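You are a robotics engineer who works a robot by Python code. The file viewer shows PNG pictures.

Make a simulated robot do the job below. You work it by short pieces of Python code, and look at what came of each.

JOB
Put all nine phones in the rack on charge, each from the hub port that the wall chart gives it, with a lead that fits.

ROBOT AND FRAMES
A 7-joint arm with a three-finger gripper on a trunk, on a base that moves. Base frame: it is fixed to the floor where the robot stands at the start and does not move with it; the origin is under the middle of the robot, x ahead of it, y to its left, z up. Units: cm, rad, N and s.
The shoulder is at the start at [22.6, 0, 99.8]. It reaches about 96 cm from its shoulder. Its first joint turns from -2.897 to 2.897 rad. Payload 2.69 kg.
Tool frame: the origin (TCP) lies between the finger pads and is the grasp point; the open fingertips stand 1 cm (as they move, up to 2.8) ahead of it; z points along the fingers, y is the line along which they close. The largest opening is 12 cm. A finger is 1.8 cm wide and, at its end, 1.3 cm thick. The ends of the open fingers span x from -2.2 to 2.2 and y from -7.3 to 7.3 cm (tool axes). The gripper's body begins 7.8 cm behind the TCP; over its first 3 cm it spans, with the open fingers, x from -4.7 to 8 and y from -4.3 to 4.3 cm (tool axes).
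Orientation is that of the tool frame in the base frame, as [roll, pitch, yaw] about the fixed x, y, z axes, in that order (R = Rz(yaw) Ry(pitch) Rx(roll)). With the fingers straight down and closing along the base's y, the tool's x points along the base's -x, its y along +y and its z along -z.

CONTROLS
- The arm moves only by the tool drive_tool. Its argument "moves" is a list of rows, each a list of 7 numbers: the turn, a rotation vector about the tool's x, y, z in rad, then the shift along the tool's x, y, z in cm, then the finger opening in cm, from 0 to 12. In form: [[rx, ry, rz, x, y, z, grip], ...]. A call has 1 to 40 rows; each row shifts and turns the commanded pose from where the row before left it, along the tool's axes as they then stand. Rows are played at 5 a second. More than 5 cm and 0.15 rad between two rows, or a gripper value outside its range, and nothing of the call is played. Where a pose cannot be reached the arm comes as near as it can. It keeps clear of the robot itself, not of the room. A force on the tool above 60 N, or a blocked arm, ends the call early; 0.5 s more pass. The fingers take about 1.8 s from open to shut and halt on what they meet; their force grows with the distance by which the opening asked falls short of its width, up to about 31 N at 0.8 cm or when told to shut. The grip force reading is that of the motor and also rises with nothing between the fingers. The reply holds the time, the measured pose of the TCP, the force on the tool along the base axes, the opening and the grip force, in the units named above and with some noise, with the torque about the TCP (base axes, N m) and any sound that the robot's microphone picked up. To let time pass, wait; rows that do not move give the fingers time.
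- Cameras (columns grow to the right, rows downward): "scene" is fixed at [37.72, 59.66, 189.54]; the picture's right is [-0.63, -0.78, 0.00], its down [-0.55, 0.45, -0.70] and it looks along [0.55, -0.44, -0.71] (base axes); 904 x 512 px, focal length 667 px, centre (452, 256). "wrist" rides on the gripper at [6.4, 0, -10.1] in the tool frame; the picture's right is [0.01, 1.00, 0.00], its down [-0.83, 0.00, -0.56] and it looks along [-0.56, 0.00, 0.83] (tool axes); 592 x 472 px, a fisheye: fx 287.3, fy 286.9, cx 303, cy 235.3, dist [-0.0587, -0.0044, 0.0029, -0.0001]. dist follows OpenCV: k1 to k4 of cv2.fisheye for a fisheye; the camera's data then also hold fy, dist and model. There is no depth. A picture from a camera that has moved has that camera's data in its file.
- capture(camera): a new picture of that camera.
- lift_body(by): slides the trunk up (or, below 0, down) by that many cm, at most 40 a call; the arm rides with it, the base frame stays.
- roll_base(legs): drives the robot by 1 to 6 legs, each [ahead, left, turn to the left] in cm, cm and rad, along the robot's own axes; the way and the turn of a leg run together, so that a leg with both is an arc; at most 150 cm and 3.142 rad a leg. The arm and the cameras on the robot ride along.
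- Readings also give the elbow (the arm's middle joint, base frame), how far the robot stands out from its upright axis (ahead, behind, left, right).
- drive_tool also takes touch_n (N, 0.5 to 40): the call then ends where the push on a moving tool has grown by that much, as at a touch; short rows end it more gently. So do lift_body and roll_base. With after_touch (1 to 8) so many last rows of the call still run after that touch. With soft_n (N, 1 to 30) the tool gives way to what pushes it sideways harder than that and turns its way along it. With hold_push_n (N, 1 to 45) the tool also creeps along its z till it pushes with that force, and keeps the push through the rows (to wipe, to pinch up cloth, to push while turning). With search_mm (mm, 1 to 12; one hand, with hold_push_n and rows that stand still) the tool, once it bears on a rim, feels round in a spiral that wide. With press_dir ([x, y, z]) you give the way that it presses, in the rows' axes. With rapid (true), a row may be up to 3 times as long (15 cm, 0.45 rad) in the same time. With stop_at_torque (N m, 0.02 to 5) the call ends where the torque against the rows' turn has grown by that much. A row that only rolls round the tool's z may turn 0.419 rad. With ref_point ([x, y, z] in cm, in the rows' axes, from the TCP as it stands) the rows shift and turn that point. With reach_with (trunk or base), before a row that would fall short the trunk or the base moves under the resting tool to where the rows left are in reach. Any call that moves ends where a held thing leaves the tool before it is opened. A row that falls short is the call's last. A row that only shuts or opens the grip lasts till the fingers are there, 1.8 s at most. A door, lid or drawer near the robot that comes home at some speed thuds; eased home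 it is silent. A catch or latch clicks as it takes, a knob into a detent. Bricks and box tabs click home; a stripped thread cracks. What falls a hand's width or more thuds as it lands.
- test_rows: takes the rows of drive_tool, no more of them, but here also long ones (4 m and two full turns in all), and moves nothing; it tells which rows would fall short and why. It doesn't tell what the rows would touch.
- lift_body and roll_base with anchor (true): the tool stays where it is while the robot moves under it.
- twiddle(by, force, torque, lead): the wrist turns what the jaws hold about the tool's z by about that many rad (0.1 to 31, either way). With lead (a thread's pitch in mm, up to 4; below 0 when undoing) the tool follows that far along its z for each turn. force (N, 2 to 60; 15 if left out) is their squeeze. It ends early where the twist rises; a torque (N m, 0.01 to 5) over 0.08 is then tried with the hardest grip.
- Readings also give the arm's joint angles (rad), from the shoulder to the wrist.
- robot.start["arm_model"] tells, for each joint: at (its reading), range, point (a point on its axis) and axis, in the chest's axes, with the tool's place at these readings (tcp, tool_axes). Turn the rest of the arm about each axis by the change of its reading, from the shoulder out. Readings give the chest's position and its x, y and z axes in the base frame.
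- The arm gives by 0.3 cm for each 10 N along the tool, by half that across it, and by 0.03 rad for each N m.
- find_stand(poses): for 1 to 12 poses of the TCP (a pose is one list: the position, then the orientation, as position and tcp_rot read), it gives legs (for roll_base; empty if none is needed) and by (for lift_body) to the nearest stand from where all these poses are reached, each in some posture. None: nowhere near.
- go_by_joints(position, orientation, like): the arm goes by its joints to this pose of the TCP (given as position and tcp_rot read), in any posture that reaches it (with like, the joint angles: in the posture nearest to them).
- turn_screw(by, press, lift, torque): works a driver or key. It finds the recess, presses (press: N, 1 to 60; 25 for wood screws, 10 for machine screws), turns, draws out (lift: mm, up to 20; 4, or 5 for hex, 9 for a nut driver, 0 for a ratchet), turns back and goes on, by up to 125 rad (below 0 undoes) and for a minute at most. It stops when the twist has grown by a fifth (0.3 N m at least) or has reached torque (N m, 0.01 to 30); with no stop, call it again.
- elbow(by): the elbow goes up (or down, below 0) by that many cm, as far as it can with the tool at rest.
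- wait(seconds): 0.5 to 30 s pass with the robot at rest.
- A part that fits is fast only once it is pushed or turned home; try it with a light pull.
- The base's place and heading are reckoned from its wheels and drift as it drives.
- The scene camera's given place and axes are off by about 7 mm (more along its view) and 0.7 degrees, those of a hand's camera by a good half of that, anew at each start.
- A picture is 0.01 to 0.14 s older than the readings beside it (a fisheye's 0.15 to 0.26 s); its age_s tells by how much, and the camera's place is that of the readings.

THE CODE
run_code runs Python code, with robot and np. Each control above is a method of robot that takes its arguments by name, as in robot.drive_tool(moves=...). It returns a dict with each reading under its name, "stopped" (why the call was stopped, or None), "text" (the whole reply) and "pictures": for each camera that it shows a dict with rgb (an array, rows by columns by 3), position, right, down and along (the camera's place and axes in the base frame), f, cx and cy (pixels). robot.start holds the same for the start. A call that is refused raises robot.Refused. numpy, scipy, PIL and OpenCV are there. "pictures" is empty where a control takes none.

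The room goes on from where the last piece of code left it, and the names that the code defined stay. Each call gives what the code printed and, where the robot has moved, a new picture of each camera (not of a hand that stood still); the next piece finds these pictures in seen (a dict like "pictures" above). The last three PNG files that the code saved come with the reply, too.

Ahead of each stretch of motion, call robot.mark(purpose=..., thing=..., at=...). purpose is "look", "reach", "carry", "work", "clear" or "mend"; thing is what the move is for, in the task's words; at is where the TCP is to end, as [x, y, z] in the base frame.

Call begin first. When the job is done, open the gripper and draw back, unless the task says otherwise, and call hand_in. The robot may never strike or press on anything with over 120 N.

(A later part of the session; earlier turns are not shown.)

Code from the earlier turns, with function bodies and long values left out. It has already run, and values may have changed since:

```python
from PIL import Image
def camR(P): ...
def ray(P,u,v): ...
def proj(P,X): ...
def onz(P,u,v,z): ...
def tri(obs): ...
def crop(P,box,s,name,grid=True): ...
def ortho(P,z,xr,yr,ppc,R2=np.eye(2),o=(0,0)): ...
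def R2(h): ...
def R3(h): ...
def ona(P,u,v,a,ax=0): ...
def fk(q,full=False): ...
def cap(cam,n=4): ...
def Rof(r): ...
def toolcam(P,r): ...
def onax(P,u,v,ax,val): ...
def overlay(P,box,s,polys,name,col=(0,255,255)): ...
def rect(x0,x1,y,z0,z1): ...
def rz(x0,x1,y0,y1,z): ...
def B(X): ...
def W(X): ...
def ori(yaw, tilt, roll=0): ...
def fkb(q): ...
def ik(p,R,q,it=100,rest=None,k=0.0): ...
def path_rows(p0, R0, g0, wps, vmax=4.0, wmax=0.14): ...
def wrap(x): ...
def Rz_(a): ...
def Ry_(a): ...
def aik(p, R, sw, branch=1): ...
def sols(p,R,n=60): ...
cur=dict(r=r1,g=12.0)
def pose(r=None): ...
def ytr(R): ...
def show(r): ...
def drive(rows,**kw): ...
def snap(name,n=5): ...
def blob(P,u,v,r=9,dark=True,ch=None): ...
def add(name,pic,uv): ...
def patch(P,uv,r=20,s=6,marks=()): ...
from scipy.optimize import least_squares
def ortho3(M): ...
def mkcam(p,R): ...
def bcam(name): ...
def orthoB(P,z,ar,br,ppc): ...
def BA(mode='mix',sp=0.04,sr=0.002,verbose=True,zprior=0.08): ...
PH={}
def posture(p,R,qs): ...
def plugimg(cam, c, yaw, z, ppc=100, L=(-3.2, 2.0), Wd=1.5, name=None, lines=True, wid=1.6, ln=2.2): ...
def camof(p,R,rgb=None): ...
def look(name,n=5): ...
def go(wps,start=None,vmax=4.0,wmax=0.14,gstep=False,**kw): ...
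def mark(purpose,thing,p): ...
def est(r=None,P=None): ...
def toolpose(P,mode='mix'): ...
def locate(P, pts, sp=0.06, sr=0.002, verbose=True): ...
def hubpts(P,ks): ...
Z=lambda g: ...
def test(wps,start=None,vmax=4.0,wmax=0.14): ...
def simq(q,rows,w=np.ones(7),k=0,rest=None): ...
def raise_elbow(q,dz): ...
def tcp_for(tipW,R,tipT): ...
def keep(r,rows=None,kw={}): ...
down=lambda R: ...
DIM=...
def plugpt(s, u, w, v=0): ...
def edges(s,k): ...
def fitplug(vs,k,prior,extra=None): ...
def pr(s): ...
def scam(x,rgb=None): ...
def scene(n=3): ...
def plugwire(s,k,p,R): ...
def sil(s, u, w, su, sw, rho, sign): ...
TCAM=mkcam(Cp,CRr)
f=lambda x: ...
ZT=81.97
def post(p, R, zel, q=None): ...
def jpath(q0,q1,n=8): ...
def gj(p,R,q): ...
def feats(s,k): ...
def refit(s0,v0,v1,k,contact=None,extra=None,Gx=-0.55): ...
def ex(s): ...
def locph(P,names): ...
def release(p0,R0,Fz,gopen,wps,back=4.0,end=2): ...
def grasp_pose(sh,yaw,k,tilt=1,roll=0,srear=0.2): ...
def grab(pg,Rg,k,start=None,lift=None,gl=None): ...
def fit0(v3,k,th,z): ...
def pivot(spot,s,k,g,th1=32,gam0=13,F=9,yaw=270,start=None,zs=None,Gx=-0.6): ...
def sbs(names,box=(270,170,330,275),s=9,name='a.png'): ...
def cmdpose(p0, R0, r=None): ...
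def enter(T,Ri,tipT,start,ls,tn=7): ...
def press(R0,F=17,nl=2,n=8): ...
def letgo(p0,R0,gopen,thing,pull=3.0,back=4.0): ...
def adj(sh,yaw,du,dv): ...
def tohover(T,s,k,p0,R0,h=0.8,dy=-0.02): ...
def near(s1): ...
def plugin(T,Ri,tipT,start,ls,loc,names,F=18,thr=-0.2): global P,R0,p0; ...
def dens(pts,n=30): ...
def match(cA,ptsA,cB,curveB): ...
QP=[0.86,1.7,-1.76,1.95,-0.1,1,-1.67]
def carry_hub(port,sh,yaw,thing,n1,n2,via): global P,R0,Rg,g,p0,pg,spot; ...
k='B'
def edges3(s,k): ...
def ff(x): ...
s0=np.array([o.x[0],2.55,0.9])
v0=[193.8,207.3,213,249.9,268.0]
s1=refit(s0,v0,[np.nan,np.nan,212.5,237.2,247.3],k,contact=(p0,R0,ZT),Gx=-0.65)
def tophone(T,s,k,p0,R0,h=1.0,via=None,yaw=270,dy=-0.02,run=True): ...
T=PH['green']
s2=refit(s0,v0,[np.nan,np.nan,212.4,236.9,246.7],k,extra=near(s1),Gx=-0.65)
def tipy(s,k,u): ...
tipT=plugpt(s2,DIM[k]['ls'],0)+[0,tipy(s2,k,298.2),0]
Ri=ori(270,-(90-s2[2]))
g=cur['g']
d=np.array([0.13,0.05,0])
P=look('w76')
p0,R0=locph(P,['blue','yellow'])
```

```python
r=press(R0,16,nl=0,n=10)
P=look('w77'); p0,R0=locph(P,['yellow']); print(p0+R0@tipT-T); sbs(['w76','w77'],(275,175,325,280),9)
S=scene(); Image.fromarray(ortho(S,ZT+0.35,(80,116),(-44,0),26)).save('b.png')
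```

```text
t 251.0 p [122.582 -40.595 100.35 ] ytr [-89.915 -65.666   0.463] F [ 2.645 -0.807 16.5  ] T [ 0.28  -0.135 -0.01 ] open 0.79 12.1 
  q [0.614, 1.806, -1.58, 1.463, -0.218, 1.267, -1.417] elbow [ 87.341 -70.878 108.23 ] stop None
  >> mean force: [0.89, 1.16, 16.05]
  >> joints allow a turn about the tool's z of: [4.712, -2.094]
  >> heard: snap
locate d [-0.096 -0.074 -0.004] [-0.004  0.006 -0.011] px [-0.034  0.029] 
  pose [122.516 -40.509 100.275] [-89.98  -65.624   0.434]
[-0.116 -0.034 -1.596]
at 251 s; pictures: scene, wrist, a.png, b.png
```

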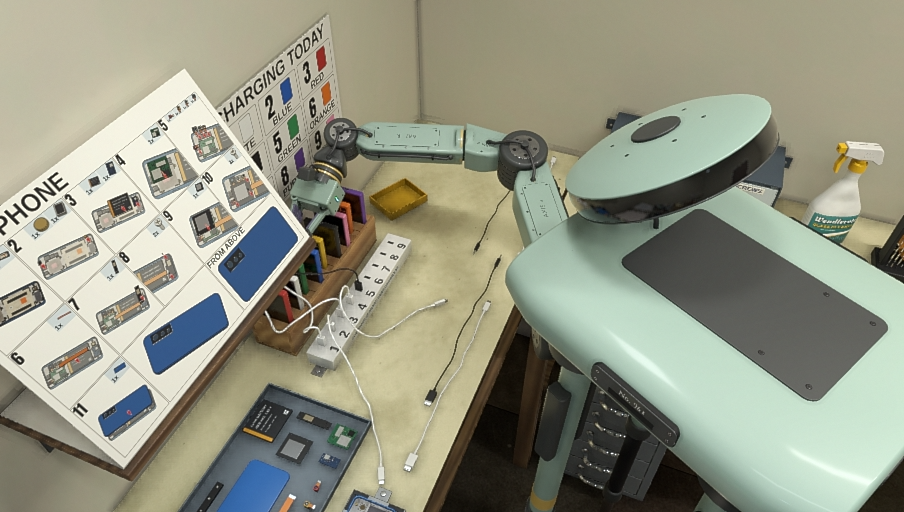

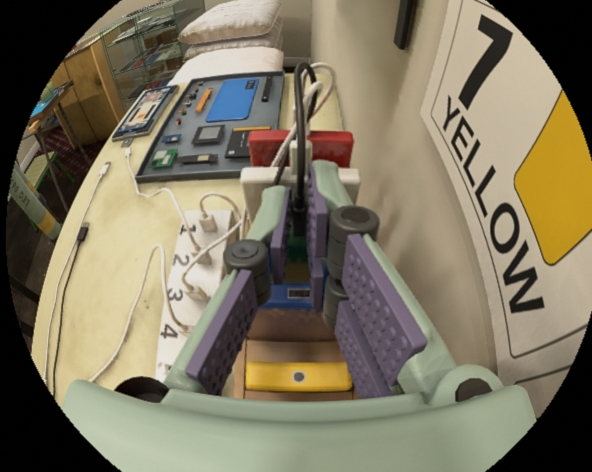

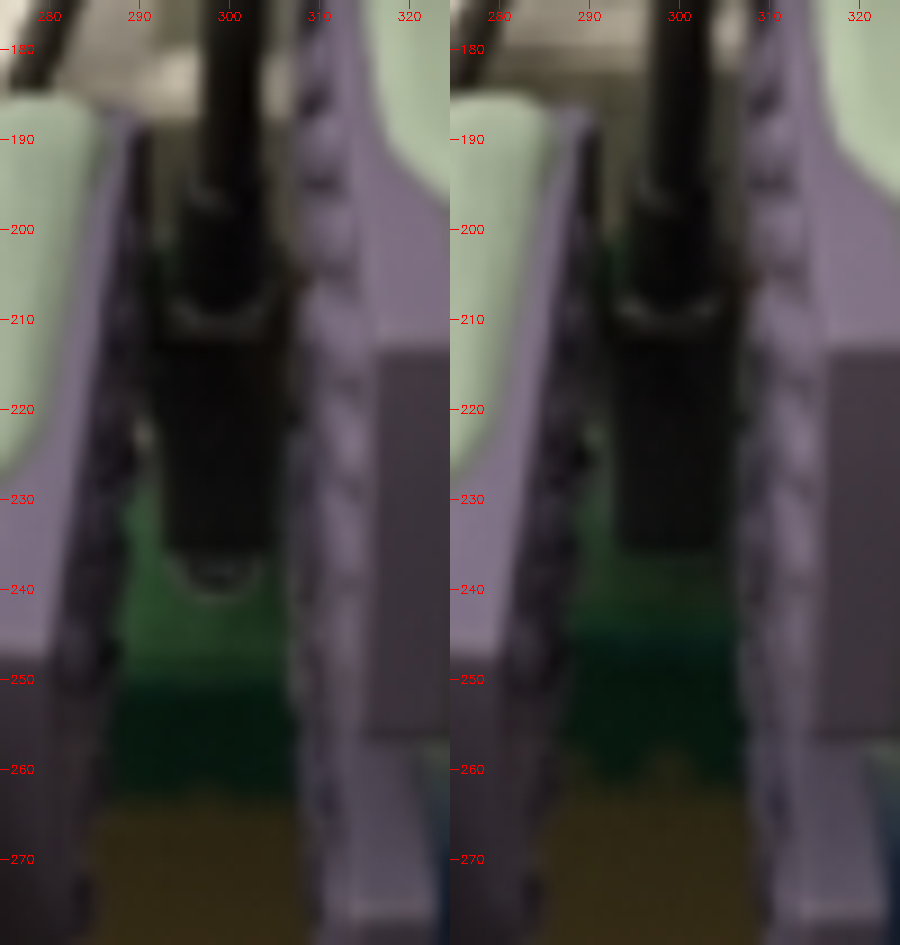

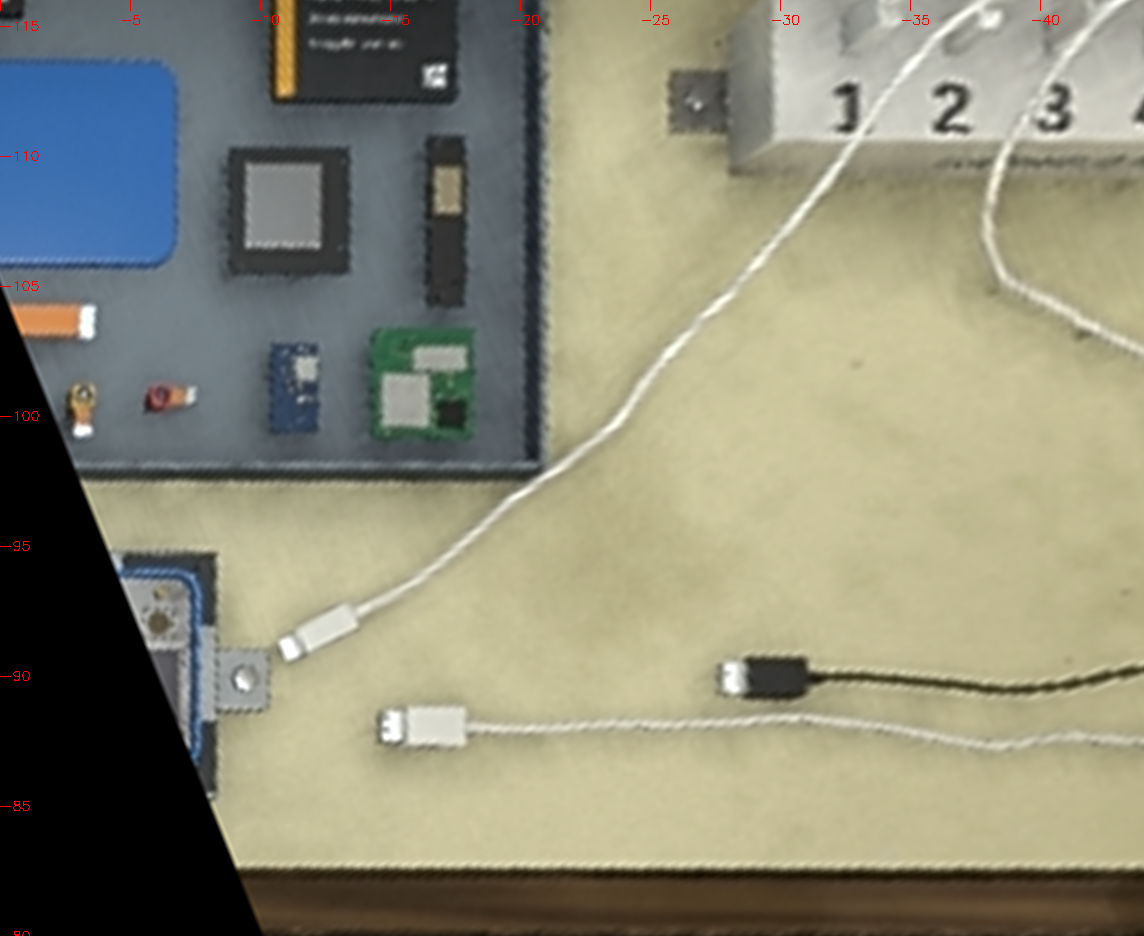

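```python
k='C'; sh=(91.3,-11.5); yaw=115.5
pg,Rg=grasp_pose(sh,yaw,k,tilt=1); ph=pg+[0,0,3]
end=p0+[0,0,0.03]-4*R0[:,2]+[0,0,0.5]
wps=[(np.array([114,-45,105.]),ori(255,-50),2.2),(np.array([104,-36,102.]),ori(205,-22),2.2),(np.array([95,-20,95.]),ori(140,-3),2.2),(ph+[0,0,1.5],Rg,2.2),(ph,Rg,2.2,1.2)]
rows=test([(end,R0,2.2)]+wps,start=(p0,R0))
q=cur['r']['joint angles']
for p_,R_ in path_rows(p0,R0,2,[(end,R0,2.2)]+wps)[1][::3]:
    q=ik(p_,R_,q)[0]; print(q,p_,fkb(q)[2][3],fkb(q)[2][5])
for ze in (105,115,125): 
    q1=post(ph,Rg,ze,q); print(q1,fkb(q1)[2][3])
```

```text
28 rows; own ik [-0.117  2.155 -1.475  2.257 -1.046  1.262  2.94 ] [ 98.053 -48.786 119.901] | every row is in reach
[ 0.626  1.82  -1.565  1.42  -0.206  1.323 -1.415] [122.51  -42.331 101.365] [ 87.027 -70.762 108.679] [122.435 -63.774 111.078]
[ 0.882  2.019 -1.502  1.686 -0.215  1.187 -1.264] [116.835 -44.718 104.152] [ 78.334 -71.806 115.611] [113.545 -63.771 117.579]
[ 1.118  2.164 -1.311  1.999 -0.374  0.986 -0.82 ] [111.5  -42.75 104.25] [ 70.853 -70.099 120.657] [104.701 -57.37  121.401]
[ 1.144  2.164 -1.09   2.2   -0.727  0.992 -0.09 ] [107.75  -39.375 103.125] [ 69.853 -69.706 121.257] [ 99.33  -48.817 122.977]
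[ 0.964  2.164 -0.955  2.293 -0.959  1.24   0.608] [104. -36. 102.] [ 74.761 -68.909 121.594] [ 96.013 -39.726 123.828]
[ 0.674  2.164 -0.988  2.323 -1.016  1.396  1.276] [101.    -30.667  99.667] [ 82.697 -66.14  121.518] [ 94.659 -32.014 122.296]
[ 0.374  2.164 -1.094  2.294 -0.998  1.489  1.864] [ 98.    -25.333  97.333] [ 89.897 -61.009 121.251] [ 94.137 -25.095 120.553]
[ 0.127  2.164 -1.228  2.236 -0.943  1.481  2.364] [ 95. -20.  95.] [ 94.563 -55.298 120.892] [ 94.072 -19.21  118.508]
[-0.045  2.164 -1.382  2.243 -0.992  1.341  2.787] [ 93.021 -15.294  90.656] [ 97.028 -50.727 120.458] [ 92.982 -15.334 114.196]
[-0.116  2.164 -1.479  2.257 -1.039  1.254  2.935] [ 92.362 -13.726  87.708] [ 97.87  -48.744 120.178] [ 92.554 -14.1   111.244]
[-0.135  2.027 -1.423  2.257 -1.122  1.376  3.002] [100.265 -49.101 116.113]
[-0.135  2.027 -1.423  2.257 -1.122  1.376  3.002] [100.265 -49.101 116.113]
[-0.116  2.164 -1.479  2.257 -1.039  1.254  2.935] [ 97.87  -48.744 120.178]
at 251 s; pictures: scene, wrist
```

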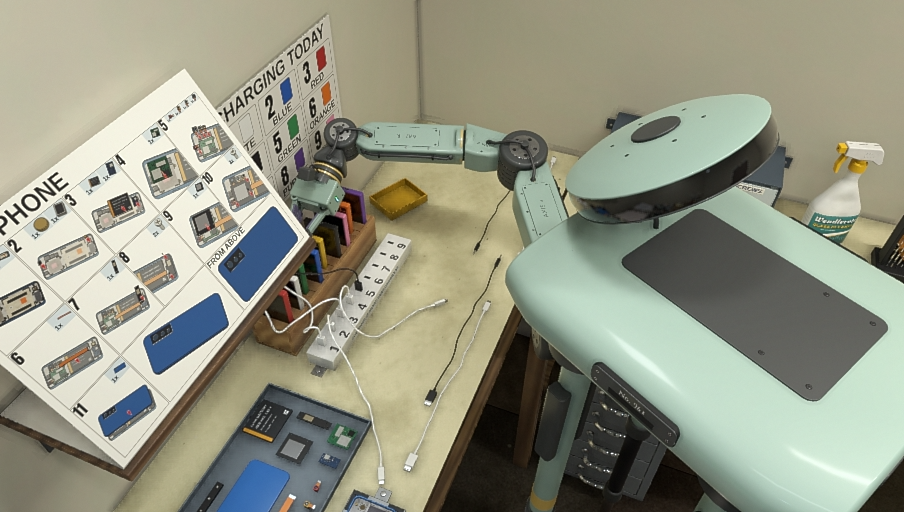

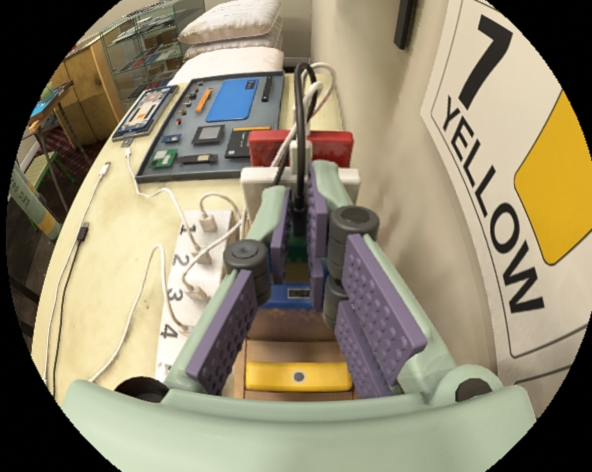

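```python
rows,_=path_rows(p0,R0,2.2,[(end,R0,2.2)]+wps+[(pg,Rg,2.2)]); t=robot.test_rows(moves=rows)['text']; print(t)
if 'every row' in t:
    end,Re=letgo(p0,R0,2.2,'green phone lead',pull=0)
    rows,_=path_rows(end,Re,2.2,wps)
    mark('reach','USB-C end of the port 2 lead',ph)
    drive(rows+[Z(2.2)]*2)
    P=look('w78'); plugimg(P['cam'],sh,yaw,ZT+0.6,name='a.png',wid=1.19,ln=2.22); print(P['pose'][0])
```

```text
every row is in reach
t 253.3 p [122.753 -44.334 102.49 ] ytr [-90.121 -65.031   0.039] F [ 1.34  -0.069  0.1  ] T [ 0.008 -0.027  0.03 ] open 2.14 0.0 
  q [0.628, 1.82, -1.552, 1.368, -0.218, 1.382, -1.405] elbow [ 86.926 -70.677 109.31 ] stop None
  >> joints allow a turn about the tool's z of: [4.712, -2.094]
t 258.9 p [ 92.313 -14.083  87.56 ] ytr [115.444   0.745   0.721] F [-0.833  0.356  0.4  ] T [-0.027 -0.008 -0.02 ] open 2.14 0.0 
  q [-0.14, 1.993, -1.422, 2.262, -1.136, 1.401, 3.012] elbow [100.904 -48.977 115.43 ] stop None
  >> mean force: [0.36, -0.37, -0.29]
  >> joints allow a turn about the tool's z of: [0.0, -6.109]
[ 92.244 -13.99   87.583]
at 259 s; pictures: scene, wrist, a.png
```

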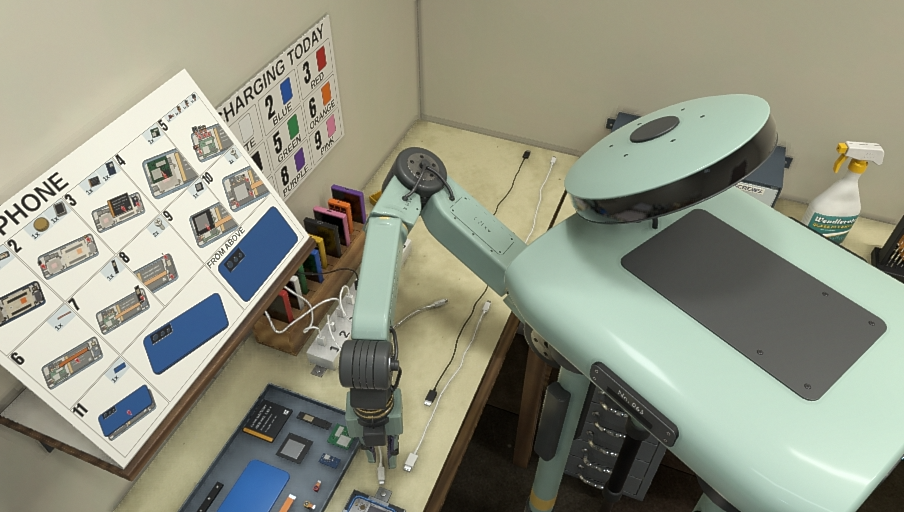

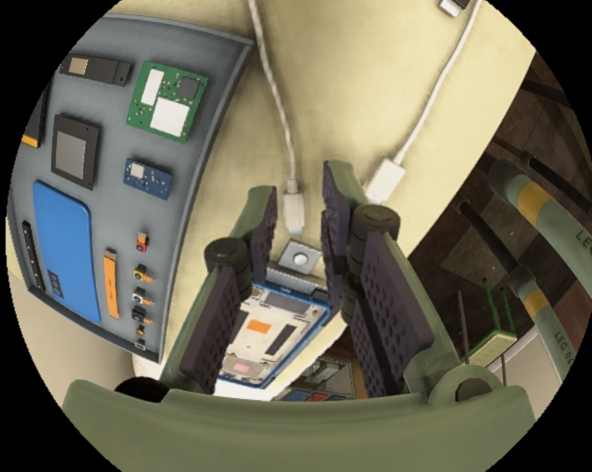

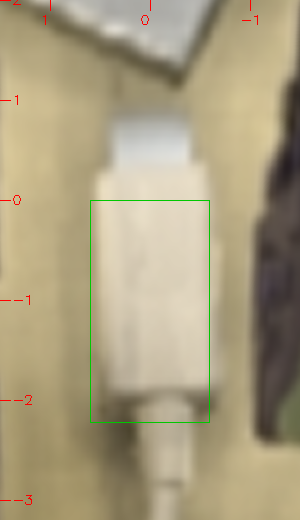

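```python
sh=adj(sh,yaw,0.28,-0.02); yaw+=2.5
pg,Rg=grasp_pose(sh,yaw,k,tilt=1,srear=0.2)
mark('reach','USB-C end of the port 2 lead',pg)
grab(pg,Rg,k,start=P['pose']); g=cur['g']
P=look('w79'); p0,R0=P['pose']; print(p0); sbs(['w79'],(275,175,325,280),9)
spot=(104.8,-49.5); Rq=ori(270,-77); tipT=plugpt([-2.42,2.55,1],0.65,0)
pq=tcp_for(np.array([*spot,ZT+3.5]),Rq,tipT); qq=post(pq,Rq,107,QP); print(pq,qq)
wps=[(pg+[0.2,-0.3,2.5],Rg,g,1.3),(np.array([94,-19,93.]),ori(140,0),g),(np.array([97,-30,96.]),ori(195,-8),g),(np.array([101,-42,96.]),ori(245,-30),g)]
rows=test(wps,start=(p0,R0))
q=cur['r']['joint angles']
for p_,R_ in path_rows(p0,R0,g,wps)[1]: q=ik(p_,R_,q)[0]
jpath(q,qq)
```

```text
t 261.2 p [ 92.523 -13.489  84.75 ] ytr [117.955   0.859  -0.091] F [ 0.015 -0.583  3.2  ] T [-0.13  -0.007 -0.03 ] open 1.19 13.0 
  q [-0.171, 1.97, -1.496, 2.276, -1.215, 1.353, 3.0] elbow [101.504 -48.466 114.43 ] stop None
  >> mean force: [-0.06, -0.68, 1.69]
  >> joints allow a turn about the tool's z of: [0.0, -6.109]
[ 92.464 -13.436  84.778]
[104.8   -51.305  89.037] [ 1.103  1.807 -1.904  1.837 -0.005  1.346 -1.912]
19 rows; own ik [ 0.607  1.108 -0.648  2.364 -1.258  2.007  0.039] [ 85.725 -69.76   86.222] | every row is in reach
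    [101. -42.  96.] [-115.  -30.   -0.] wrist [ 96. -53. 116.] elb [ 86. -70.  86.]
    [ 99.546 -40.668  94.855] [-98. -28.  -4.] wrist [ 99. -52. 116.] elb [ 85. -71.  89.]
    [ 98.188 -39.931  93.972] [-85. -32.  -9.] wrist [103. -52. 114.] elb [ 83. -73.  91.]
    [ 97.306 -39.689  93.431] [-74. -40. -13.] wrist [105. -53. 111.] elb [ 82. -74.  94.]
    [ 97.23  -39.94   93.121] [-67. -50. -14.] wrist [108. -55. 108.] elb [ 80. -75.  97.]
    [ 98.144 -40.85   92.786] [-65. -60. -12.] wrist [109. -58. 104.] elb [ 78. -76.  99.]
    [ 99.997 -42.758  92.121] [-69. -69.  -9.] wrist [109. -63. 101.] elb [ 76. -76. 102.]
    [102.435 -46.106  90.89 ] [-78. -75.  -5.] wrist [108. -68.  97.] elb [ 73. -76. 104.]
    [104.8   -51.305  89.037] [-90. -77.   0.] wrist [105. -74.  94.] elb [ 71. -76. 107.]
at 261 s; pictures: scene, wrist, a.png
```

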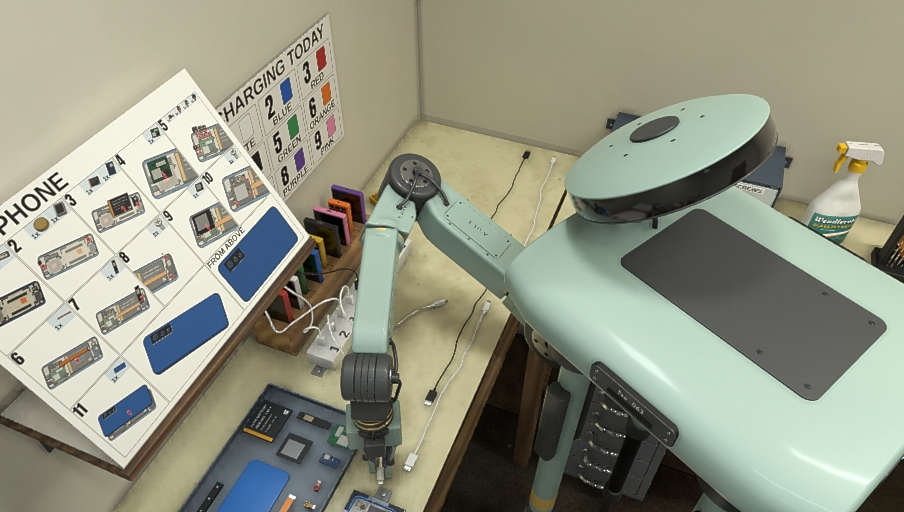

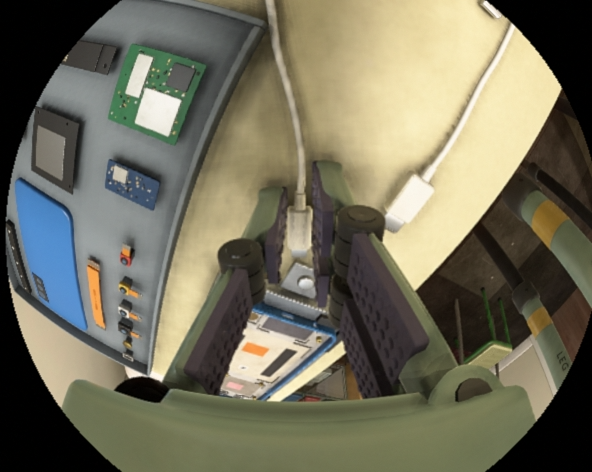

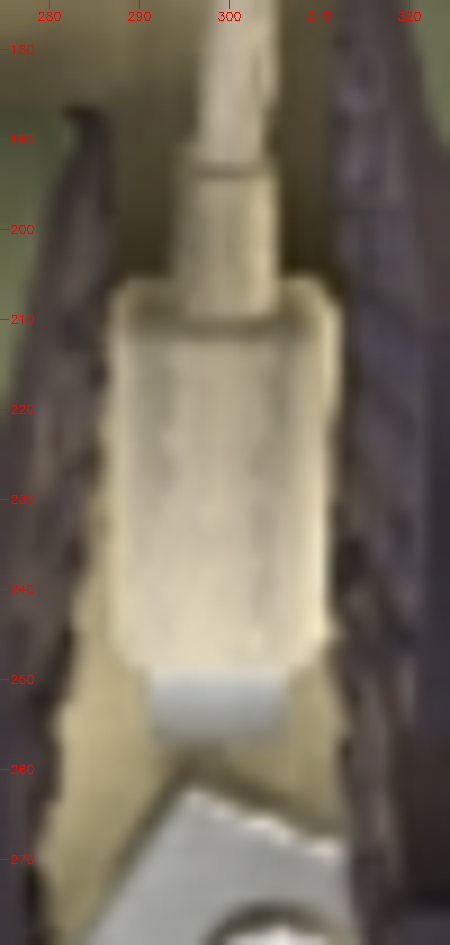

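```python
v0=[193.7,205.3,212,248.8,256.7]; s0=fit0([v0[1],v0[3],v0[4]],k,0.9,2.46)
wps=[(pg+[0.2,-0.3,2.5],Rg,g,1.3),(np.array([94.5,-19,95.]),ori(135,0),g)]
q=cur['r']['joint angles']
for p_,R_ in path_rows(p0,R0,g,wps)[1]: q=ik(p_,R_,q)[0]
print(q); jpath(q,qq,10)
```

```text
plug0 [-2.428  2.454  0.813] [ 0.646 -0.494 -0.265 -0.13  -0.124]
[ 0.038  1.975 -1.177  2.222 -1.016  1.612  2.554]
    [ 94.5 -19.   95. ] [135.  -0.  -0.] wrist [ 95. -19. 119.] elb [ 99. -55. 115.]
    [ 95.637 -21.911  93.622] [151.   8.   4.] wrist [ 99. -22. 117.] elb [ 97. -58. 114.]
    [ 96.561 -24.658  92.589] [167.  18.   1.] wrist [104. -26. 115.] elb [ 96. -61. 114.]
    [ 97.424 -27.264  91.854] [180.  26.  -9.] wrist [107. -31. 113.] elb [ 93. -64. 113.]
    [ 98.347 -29.811  91.356] [-169.   29.  -24.] wrist [110. -36. 111.] elb [ 91. -67. 112.]
    [ 99.404 -32.423  91.022] [-156.   25.  -39.] wrist [112. -42. 108.] elb [ 88. -69. 111.]
    [100.605 -35.25   90.774] [-135.   -2.  -51.] wrist [113. -49. 106.] elb [ 85. -71. 110.]
    [101.894 -38.446  90.529] [-107.  -46.  -51.] wrist [113. -55. 103.] elb [ 82. -73. 110.]
    [103.148 -42.14   90.207] [-89. -64. -39.] wrist [111. -62. 100.] elb [ 78. -74. 109.]
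    [104.189 -46.419  89.732] [-86. -71. -20.] wrist [109. -68.  97.] elb [ 75. -75. 108.]
    [104.8   -51.305  89.037] [-90. -77.   0.] wrist [105. -74.  94.] elb [ 71. -76. 107.]
at 261 s; pictures: none, as the robot has not moved
```

```python
wps=[(pg+[0.2,-0.3,2.5],Rg,g,1.3),(np.array([94.5,-19,93.]),ori(140,0),g),(np.array([98,-32,96.]),ori(195,2),g),(np.array([102,-43,96.]),ori(245,0),g)]
q=cur['r']['joint angles']
for i,(p_,R_) in enumerate(path_rows(p0,R0,g,wps)[1]):
    q=ik(p_,R_,q)[0]
    if i%3==0: print(q,fkb(q)[2][3])
print(q); jpath(q,qq,8); rows=test(wps,start=(p0,R0))
```

```text
[-0.155  1.982 -1.457  2.266 -1.179  1.377  2.982] [101.129 -48.747 114.551]
[-0.021  1.965 -1.285  2.26  -1.088  1.523  2.644] [ 99.729 -53.057 114.516]
[ 0.126  1.857 -1.141  2.276 -1.062  1.69   2.16 ] [ 98.492 -58.289 111.349]
[ 0.241  1.725 -1.039  2.284 -1.063  1.854  1.665] [ 97.019 -62.463 107.077]
[ 0.329  1.61  -0.959  2.271 -1.084  2.007  1.172] [ 95.265 -65.384 103.232]
[ 0.48   1.612 -0.967  2.255 -1.114  2.007  0.621] [ 91.248 -69.024 103.267]
[ 0.611  1.607 -0.98   2.217 -1.157  2.007  0.065] [ 87.382 -71.674 103.04 ]
[ 0.611  1.607 -0.98   2.217 -1.157  2.007  0.065]
    [102. -43.  96.] [-115.   -0.   -0.] wrist [102. -43. 120.] elb [ 87. -72. 103.]
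    [100.404 -42.898  93.993] [-104.   -3.  -12.] wrist [105. -45. 117.] elb [ 86. -73. 104.]
    [ 99.045 -42.77   92.638] [-94. -12. -21.] wrist [107. -48. 114.] elb [ 84. -73. 104.]
    [ 98.224 -42.686  91.851] [-83. -27. -27.] wrist [109. -51. 111.] elb [ 82. -74. 105.]
    [ 98.167 -42.826  91.459] [-75. -43. -27.] wrist [110. -55. 108.] elb [ 80. -75. 105.]
    [ 98.965 -43.456  91.225] [-71. -55. -22.] wrist [110. -60. 104.] elb [ 78. -75. 106.]
    [100.541 -44.891  90.891] [-73. -65. -16.] wrist [109. -64. 101.] elb [ 75. -76. 106.]
    [102.629 -47.432  90.221] [-80. -72.  -8.] wrist [108. -69.  98.] elb [ 73. -76. 107.]
    [104.8   -51.305  89.037] [-90. -77.   0.] wrist [105. -74.  94.] elb [ 71. -76. 107.]
19 rows; own ik [ 0.611  1.607 -0.98   2.217 -1.157  2.007  0.065] [ 87.382 -71.674 103.04 ] | every row is in reach
at 261 s; pictures: scene, wrist
```

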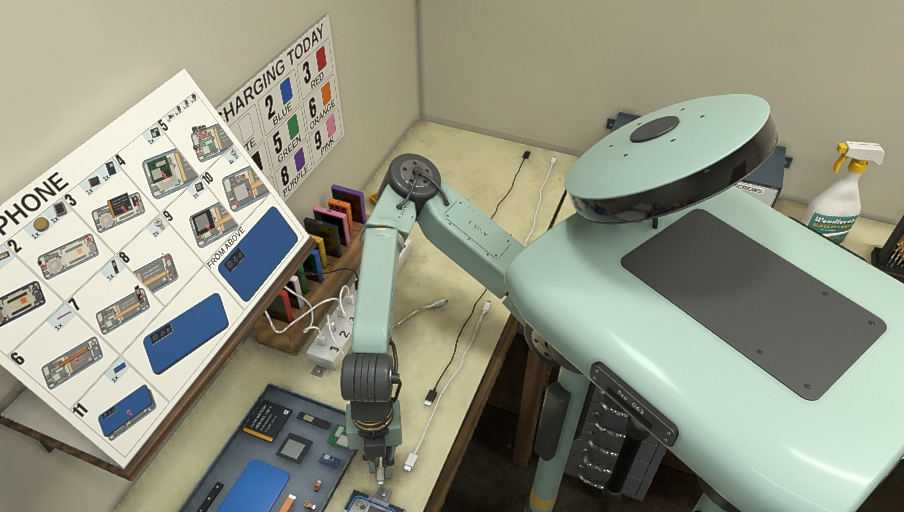

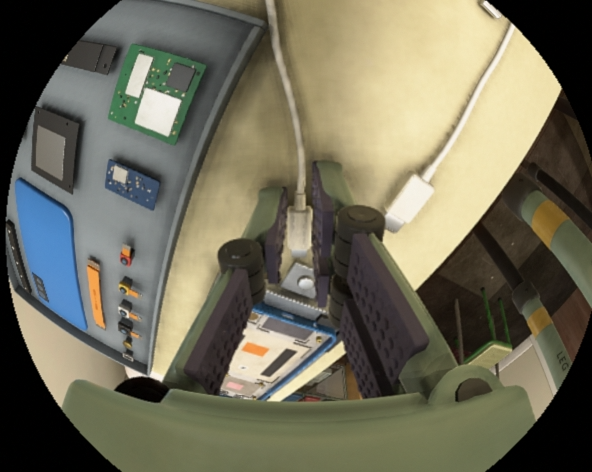

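```python
tipT=plugpt(s0,0.65,0); pq=tcp_for(np.array([*spot,ZT+3.5]),Rq,tipT); qq=post(pq,Rq,107,QP)
mark('carry','USB-C end of the port 2 lead',pq)
r=drive(rows)
if not r['stopped']:
    gj(pq,Rq,qq)
P=look('w80'); sbs(['w79','w80'],(275,175,325,280),9); print(P['pose'][0])
```

```text
t 265.5 p [101.893 -43.045  95.94 ] ytr [-115.077    0.115   -0.206] F [0.496 0.064 0.6  ] T [-0.026  0.015  0.03 ] open 1.23 12.3 
  q [0.75, 1.84, -1.1, 2.224, -1.061, 1.759, -0.056] elbow [ 82.813 -72.303 111.18 ] stop None
  >> joints allow a turn about the tool's z of: [3.142, -2.967]
t 268.2 p [104.702 -51.321  89.   ] ytr [-90.086 -77.122  -0.212] F [-0.47  -0.424 -0.5  ] T [ 0.009 -0.005  0.   ] open 1.23 12.8 
  q [1.126, 1.723, -1.85, 1.84, -0.091, 1.344, -1.836] elbow [ 70.369 -76.487 104.83 ] stop None
[104.728 -51.21   88.969]
at 268 s; pictures: scene, wrist, a.png
```

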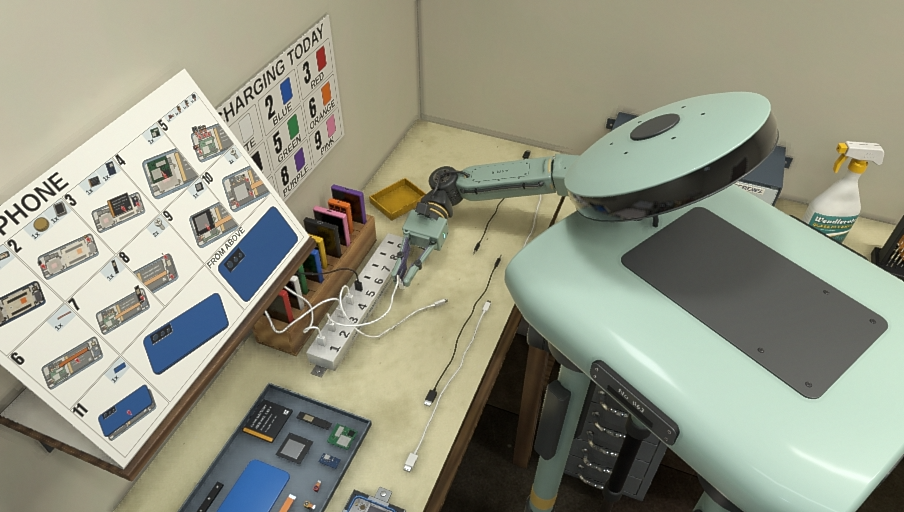

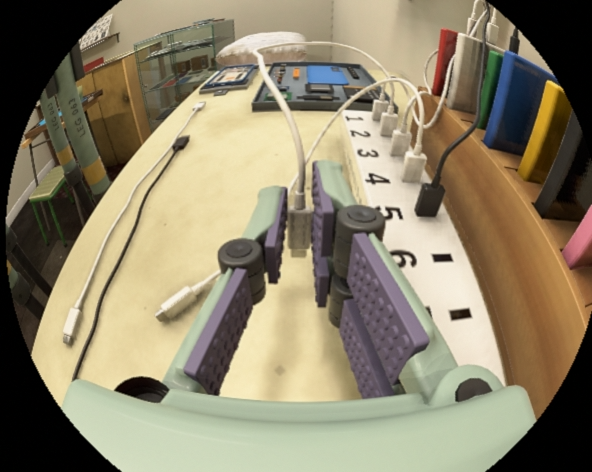

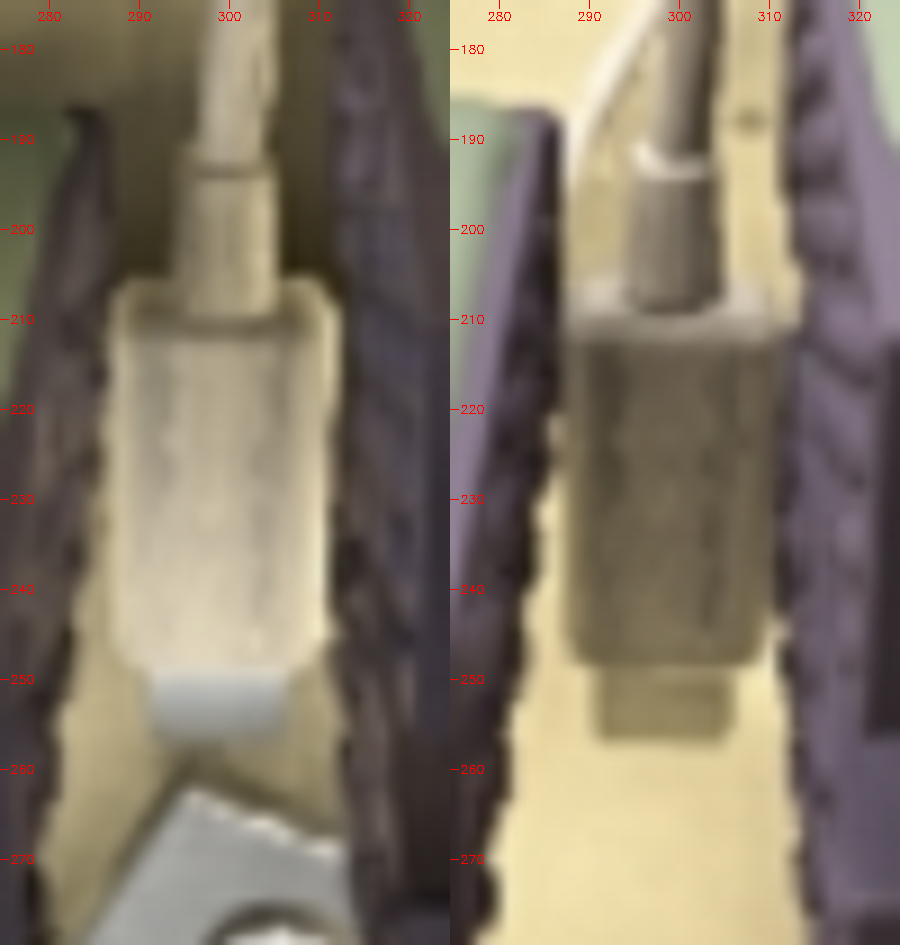

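```python
v0=[193.3,205.3,212,248.7,256.9]
p0,R0=locate(P,hubpts(P,(6,7)))
mark('work','USB-C plug: stand it up in the grip',tcp_for(np.array([*spot,ZT]),ori(270,-63),tipT))
r=pivot(spot,s0,k,g,th1=27,F=8.5,zs=ZT,Gx=-0.58,start=(p0,R0))
P=look('w81'); p0,R0=locate(P,hubpts(P,(6,7))); sbs(['w80','w81'],(275,175,325,280),9)
```

```text
locate d [0.03  0.018 0.009] [-0.006 -0.011  0.009] px [ 0.024  0.069  0.002 -0.082] 
  pose [104.757 -51.192  88.978] [-90.018 -77.089  -0.196]
t 269.3 p [104.796 -51.317  85.98 ] ytr [-89.953 -76.776  -0.047] F [0.148 0.261 0.2  ] T [-0.006 -0.031 -0.01 ] open 1.23 12.6 
  q [1.11, 1.693, -1.894, 1.824, -0.122, 1.33, -1.871] elbow [ 70.741 -76.56  103.15 ] stop None
  >> joints allow a turn about the tool's z of: [5.411, -1.92]
t 272.6 p [104.916 -51.431  85.84 ] ytr [-89.836 -63.428   0.271] F [-0.711  0.977  8.4  ] T [0.176 0.027 0.04 ] open 1.23 12.6 
  q [1.11, 1.826, -1.861, 1.887, -0.223, 1.246, -1.812] elbow [ 70.777 -76.029 108.05 ] stop None
  >> mean force: [-2.03, 0.85, 10.15]
  >> joints allow a turn about the tool's z of: [5.061, -1.92]
locate d [ 0.041 -0.     0.04 ] [-0.005 -0.021  0.01 ] px [-0.022 -0.016  0.066  0.005] 
  pose [104.884 -51.384  85.851] [-89.875 -63.462   0.253]
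at 273 s; pictures: scene, wrist, a.png
```

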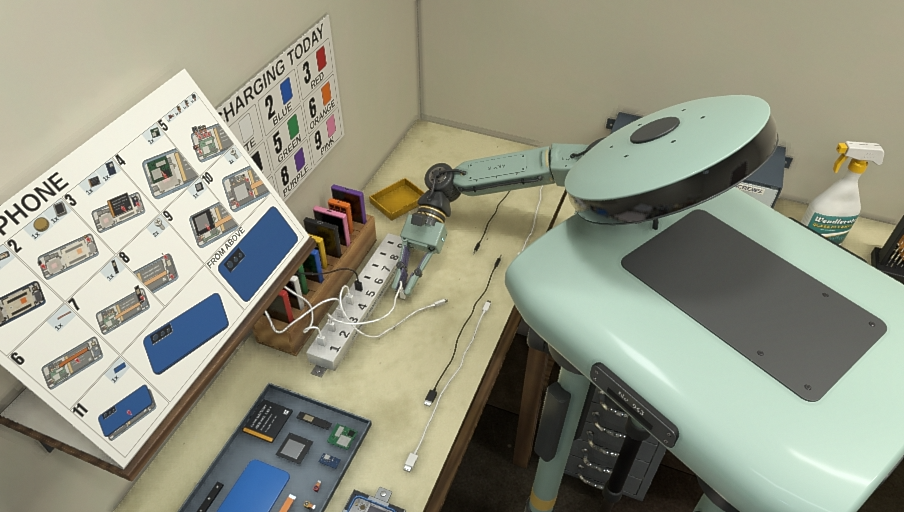

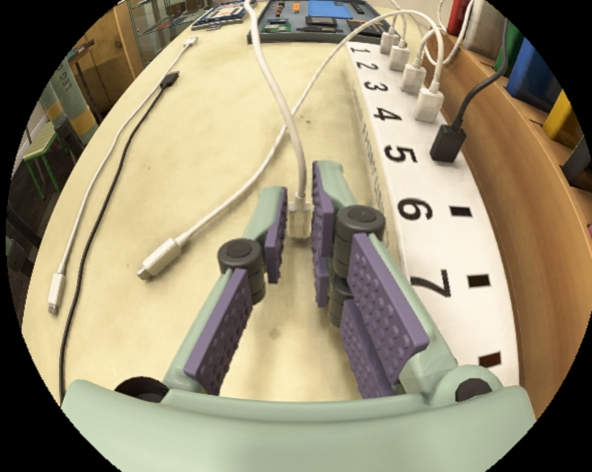

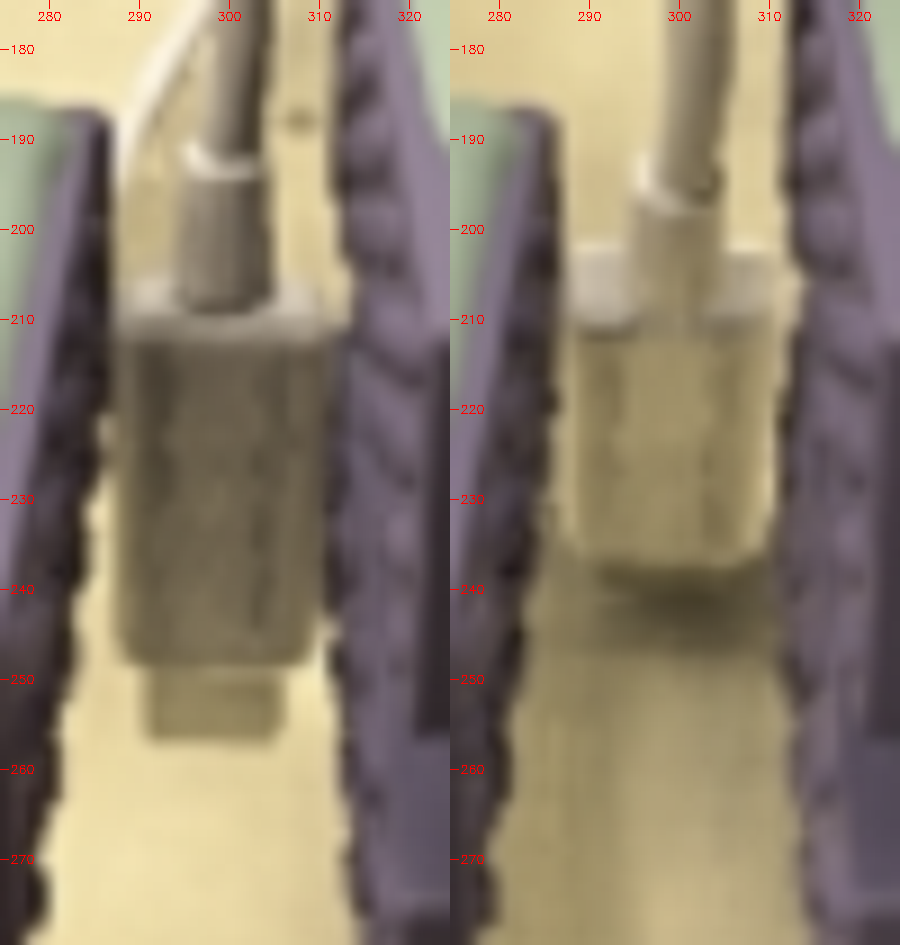

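```python
s1=refit(s0,v0,[197.5,202.3,212,237.4,240.5],k,contact=(p0,R0,ZT),Gx=-0.58)
T=PH['blue']
mark('carry','port 2 lead to the blue phone',tcp_for(T,ori(270,-(90-s1[2])),plugpt(s1,0.65,0)))
tipT,Ri=tophone(T,s1,k,p0,R0,h=0.9,via=[np.array([107.5,-49,94.]),np.array([113.5,-46.5,101.]),np.array([119.5,-43.5,101.])])
P=look('w82'); p0,R0=P['pose']; print(p0+R0@tipT-T,proj(P['cam'],T))
overlay(P['cam'],(240,170,380,410),5,[[PH[n]] for n in PH]+plugwire(s1,k,p0,R0),'b.png'); sbs(['w81','w82'],(275,175,325,280),9)
```

```text
plug [-2.067  3.161 24.243] res [ 0.715 -0.862  0.634 -1.316  1.243  0.988 -0.124 -0.4  ] slip [ 0.198  0.    -0.025] corner above shoulder 0.08 off axis 0.5
15 every row is in reach [ 0.621  1.96  -1.718  1.366 -0.009  1.372 -1.541]
t 276.1 p [122.659 -43.993 102.45 ] ytr [-90.069 -65.374   0.014] F [ 0.443  0.783 -0.6  ] T [0.001 0.022 0.05 ] open 1.23 12.6 
  q [0.63, 1.848, -1.58, 1.372, -0.175, 1.377, -1.429] elbow [ 86.934 -70.785 109.52 ] stop None
  >> mean force: [-0.41, -0.08, 0.13]
  >> joints allow a turn about the tool's z of: [4.712, -2.094]
[-0.017  0.173  0.82 ] [299.336 248.467]
at 276 s; pictures: scene, wrist, b.png, a.png
```

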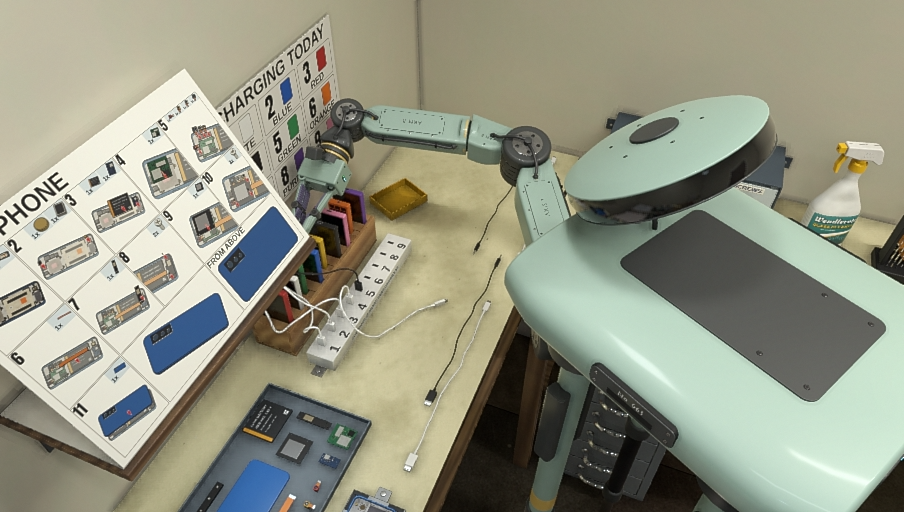

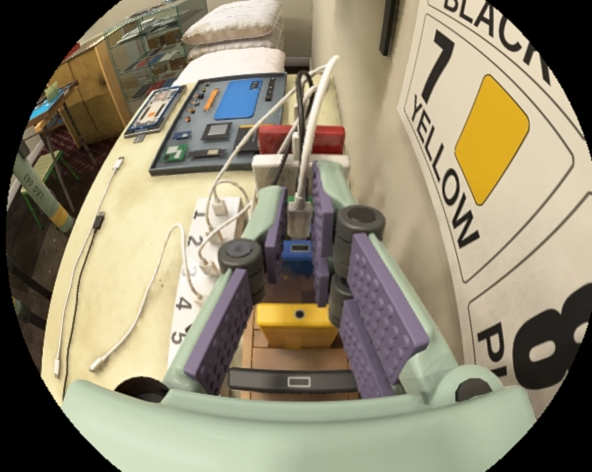

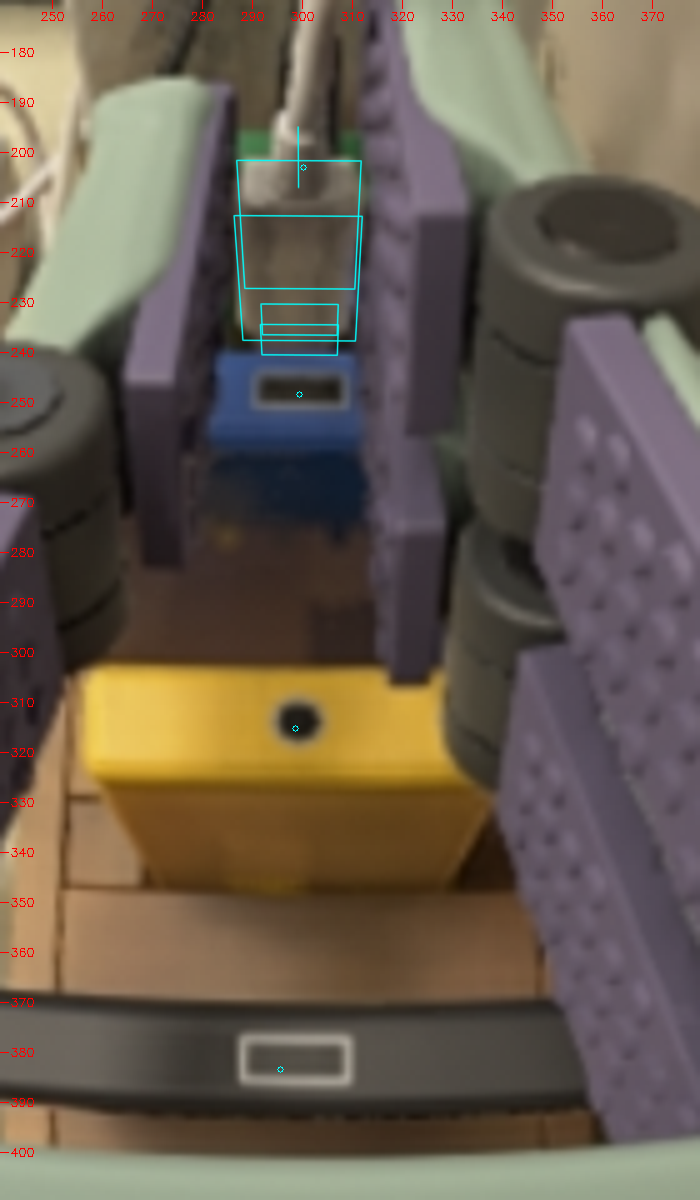

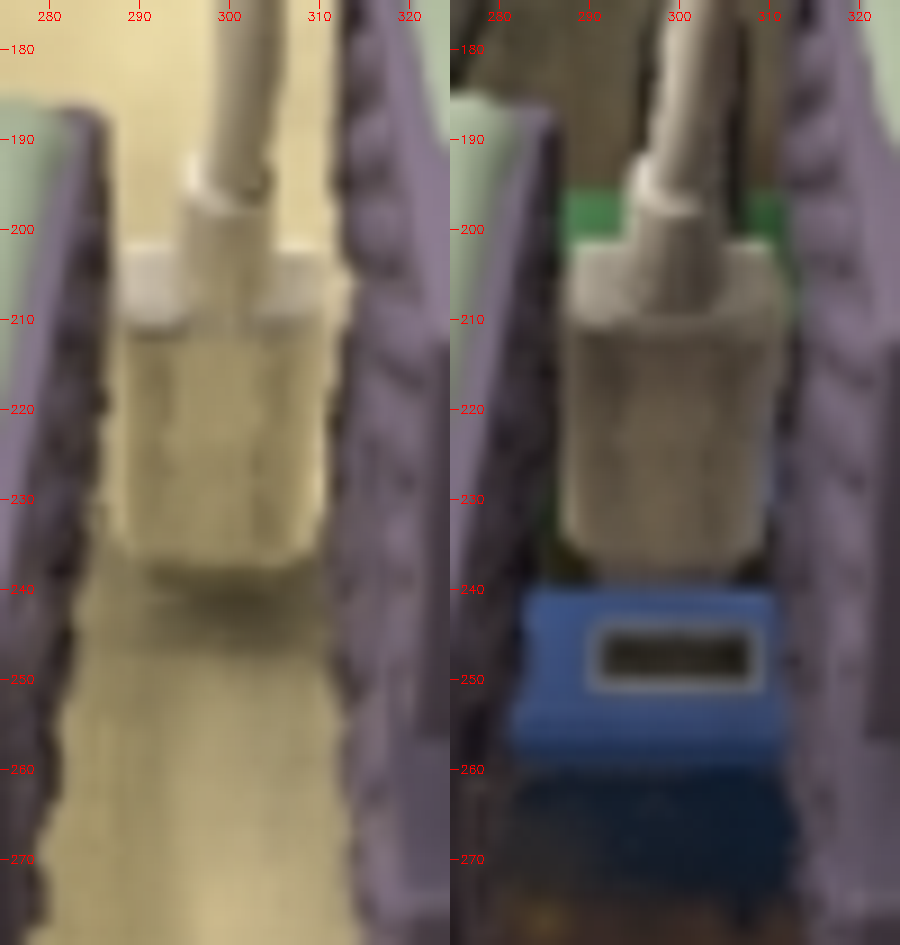

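```python
s2=refit(s0,v0,[197.7,201.6,211.8,237.1,240.2],k,extra=near(s1),Gx=-0.58)
p0,R0=locate(P,[(T,np.array([299.7,247.4]),0.2),(PH['yellow'],blob(P,299,313.5,7),0.4)],sp=0.1)
PH['black']=onz(P['cam'],298.7,381.5,97.84); print(PH['black'])
tipT=plugpt(s2,DIM[k]['ls']+0.02,0)+[0,tipy(s2,k,298.4),0]; Ri=ori(270,-(90-s2[2])); e=p0+R0@tipT-T; print(tipT,e)
def damp(p0,R0,tipT,T,gain=0.65):
    e=p0+R0@tipT-T; return (p0-(1-gain)*e*[1,1,0],R0)
mark('work','port 2 lead into the blue phone',tcp_for(T-[0,0,0.63],Ri,tipT))
enter(T,Ri,tipT,damp(p0,R0,tipT,T),0.63)
P=look('w83'); p0,R0=locph(P,['yellow']); print(p0+R0@tipT-T); sbs(['w82','w83'],(275,175,325,280),9)
```

```text
plug [-2.056  3.176 24.453] res [-0.042  0.28   0.594 -1.408  1.04   1.031 -0.079  0.15   0.159] slip [ 0.206  0.    -0.016] corner above shoulder 0.08 off axis 0.52
locate d [-0.025 -0.073  0.003] [-0.006  0.007 -0.03 ] px [ 0.076 -0.02  -0.326  0.136] 
  pose [122.548 -44.085 102.51 ] [-90.05  -65.362  -0.017]
[122.56  -49.772  97.84 ]
[-2.647 -0.053  3.446] [-0.074  0.121  0.827]
t 279.3 p [122.672 -44.335 101.3  ] ytr [-90.039 -65.604   0.156] F [ 0.412 -0.693 -0.1  ] T [-0.031  0.006 -0.02 ] open 1.23 12.2 
  q [0.635, 1.826, -1.583, 1.381, -0.19, 1.367, -1.44] elbow [ 86.904 -70.941 108.85 ] stop stopped in row 13: the force on the tool changed by as much as was asked; the commanded pose now lies on the row's line, as far along as the tool got
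  >> joints allow a turn about the tool's z of: [4.712, -2.094]
  >> stopped in row 13: the force on the tool changed by as much as was asked; the commanded pose now lies on the row's line, as far along as the tool got
locate d [-0.07   0.068  0.021] [ 0.005  0.006 -0.003] px [-0.03  -0.031] 
  pose [122.546 -44.203 101.331] [-90.031 -65.653   0.139]
[-0.066  0.022 -0.341]
at 279 s; pictures: scene, wrist, a.png
```

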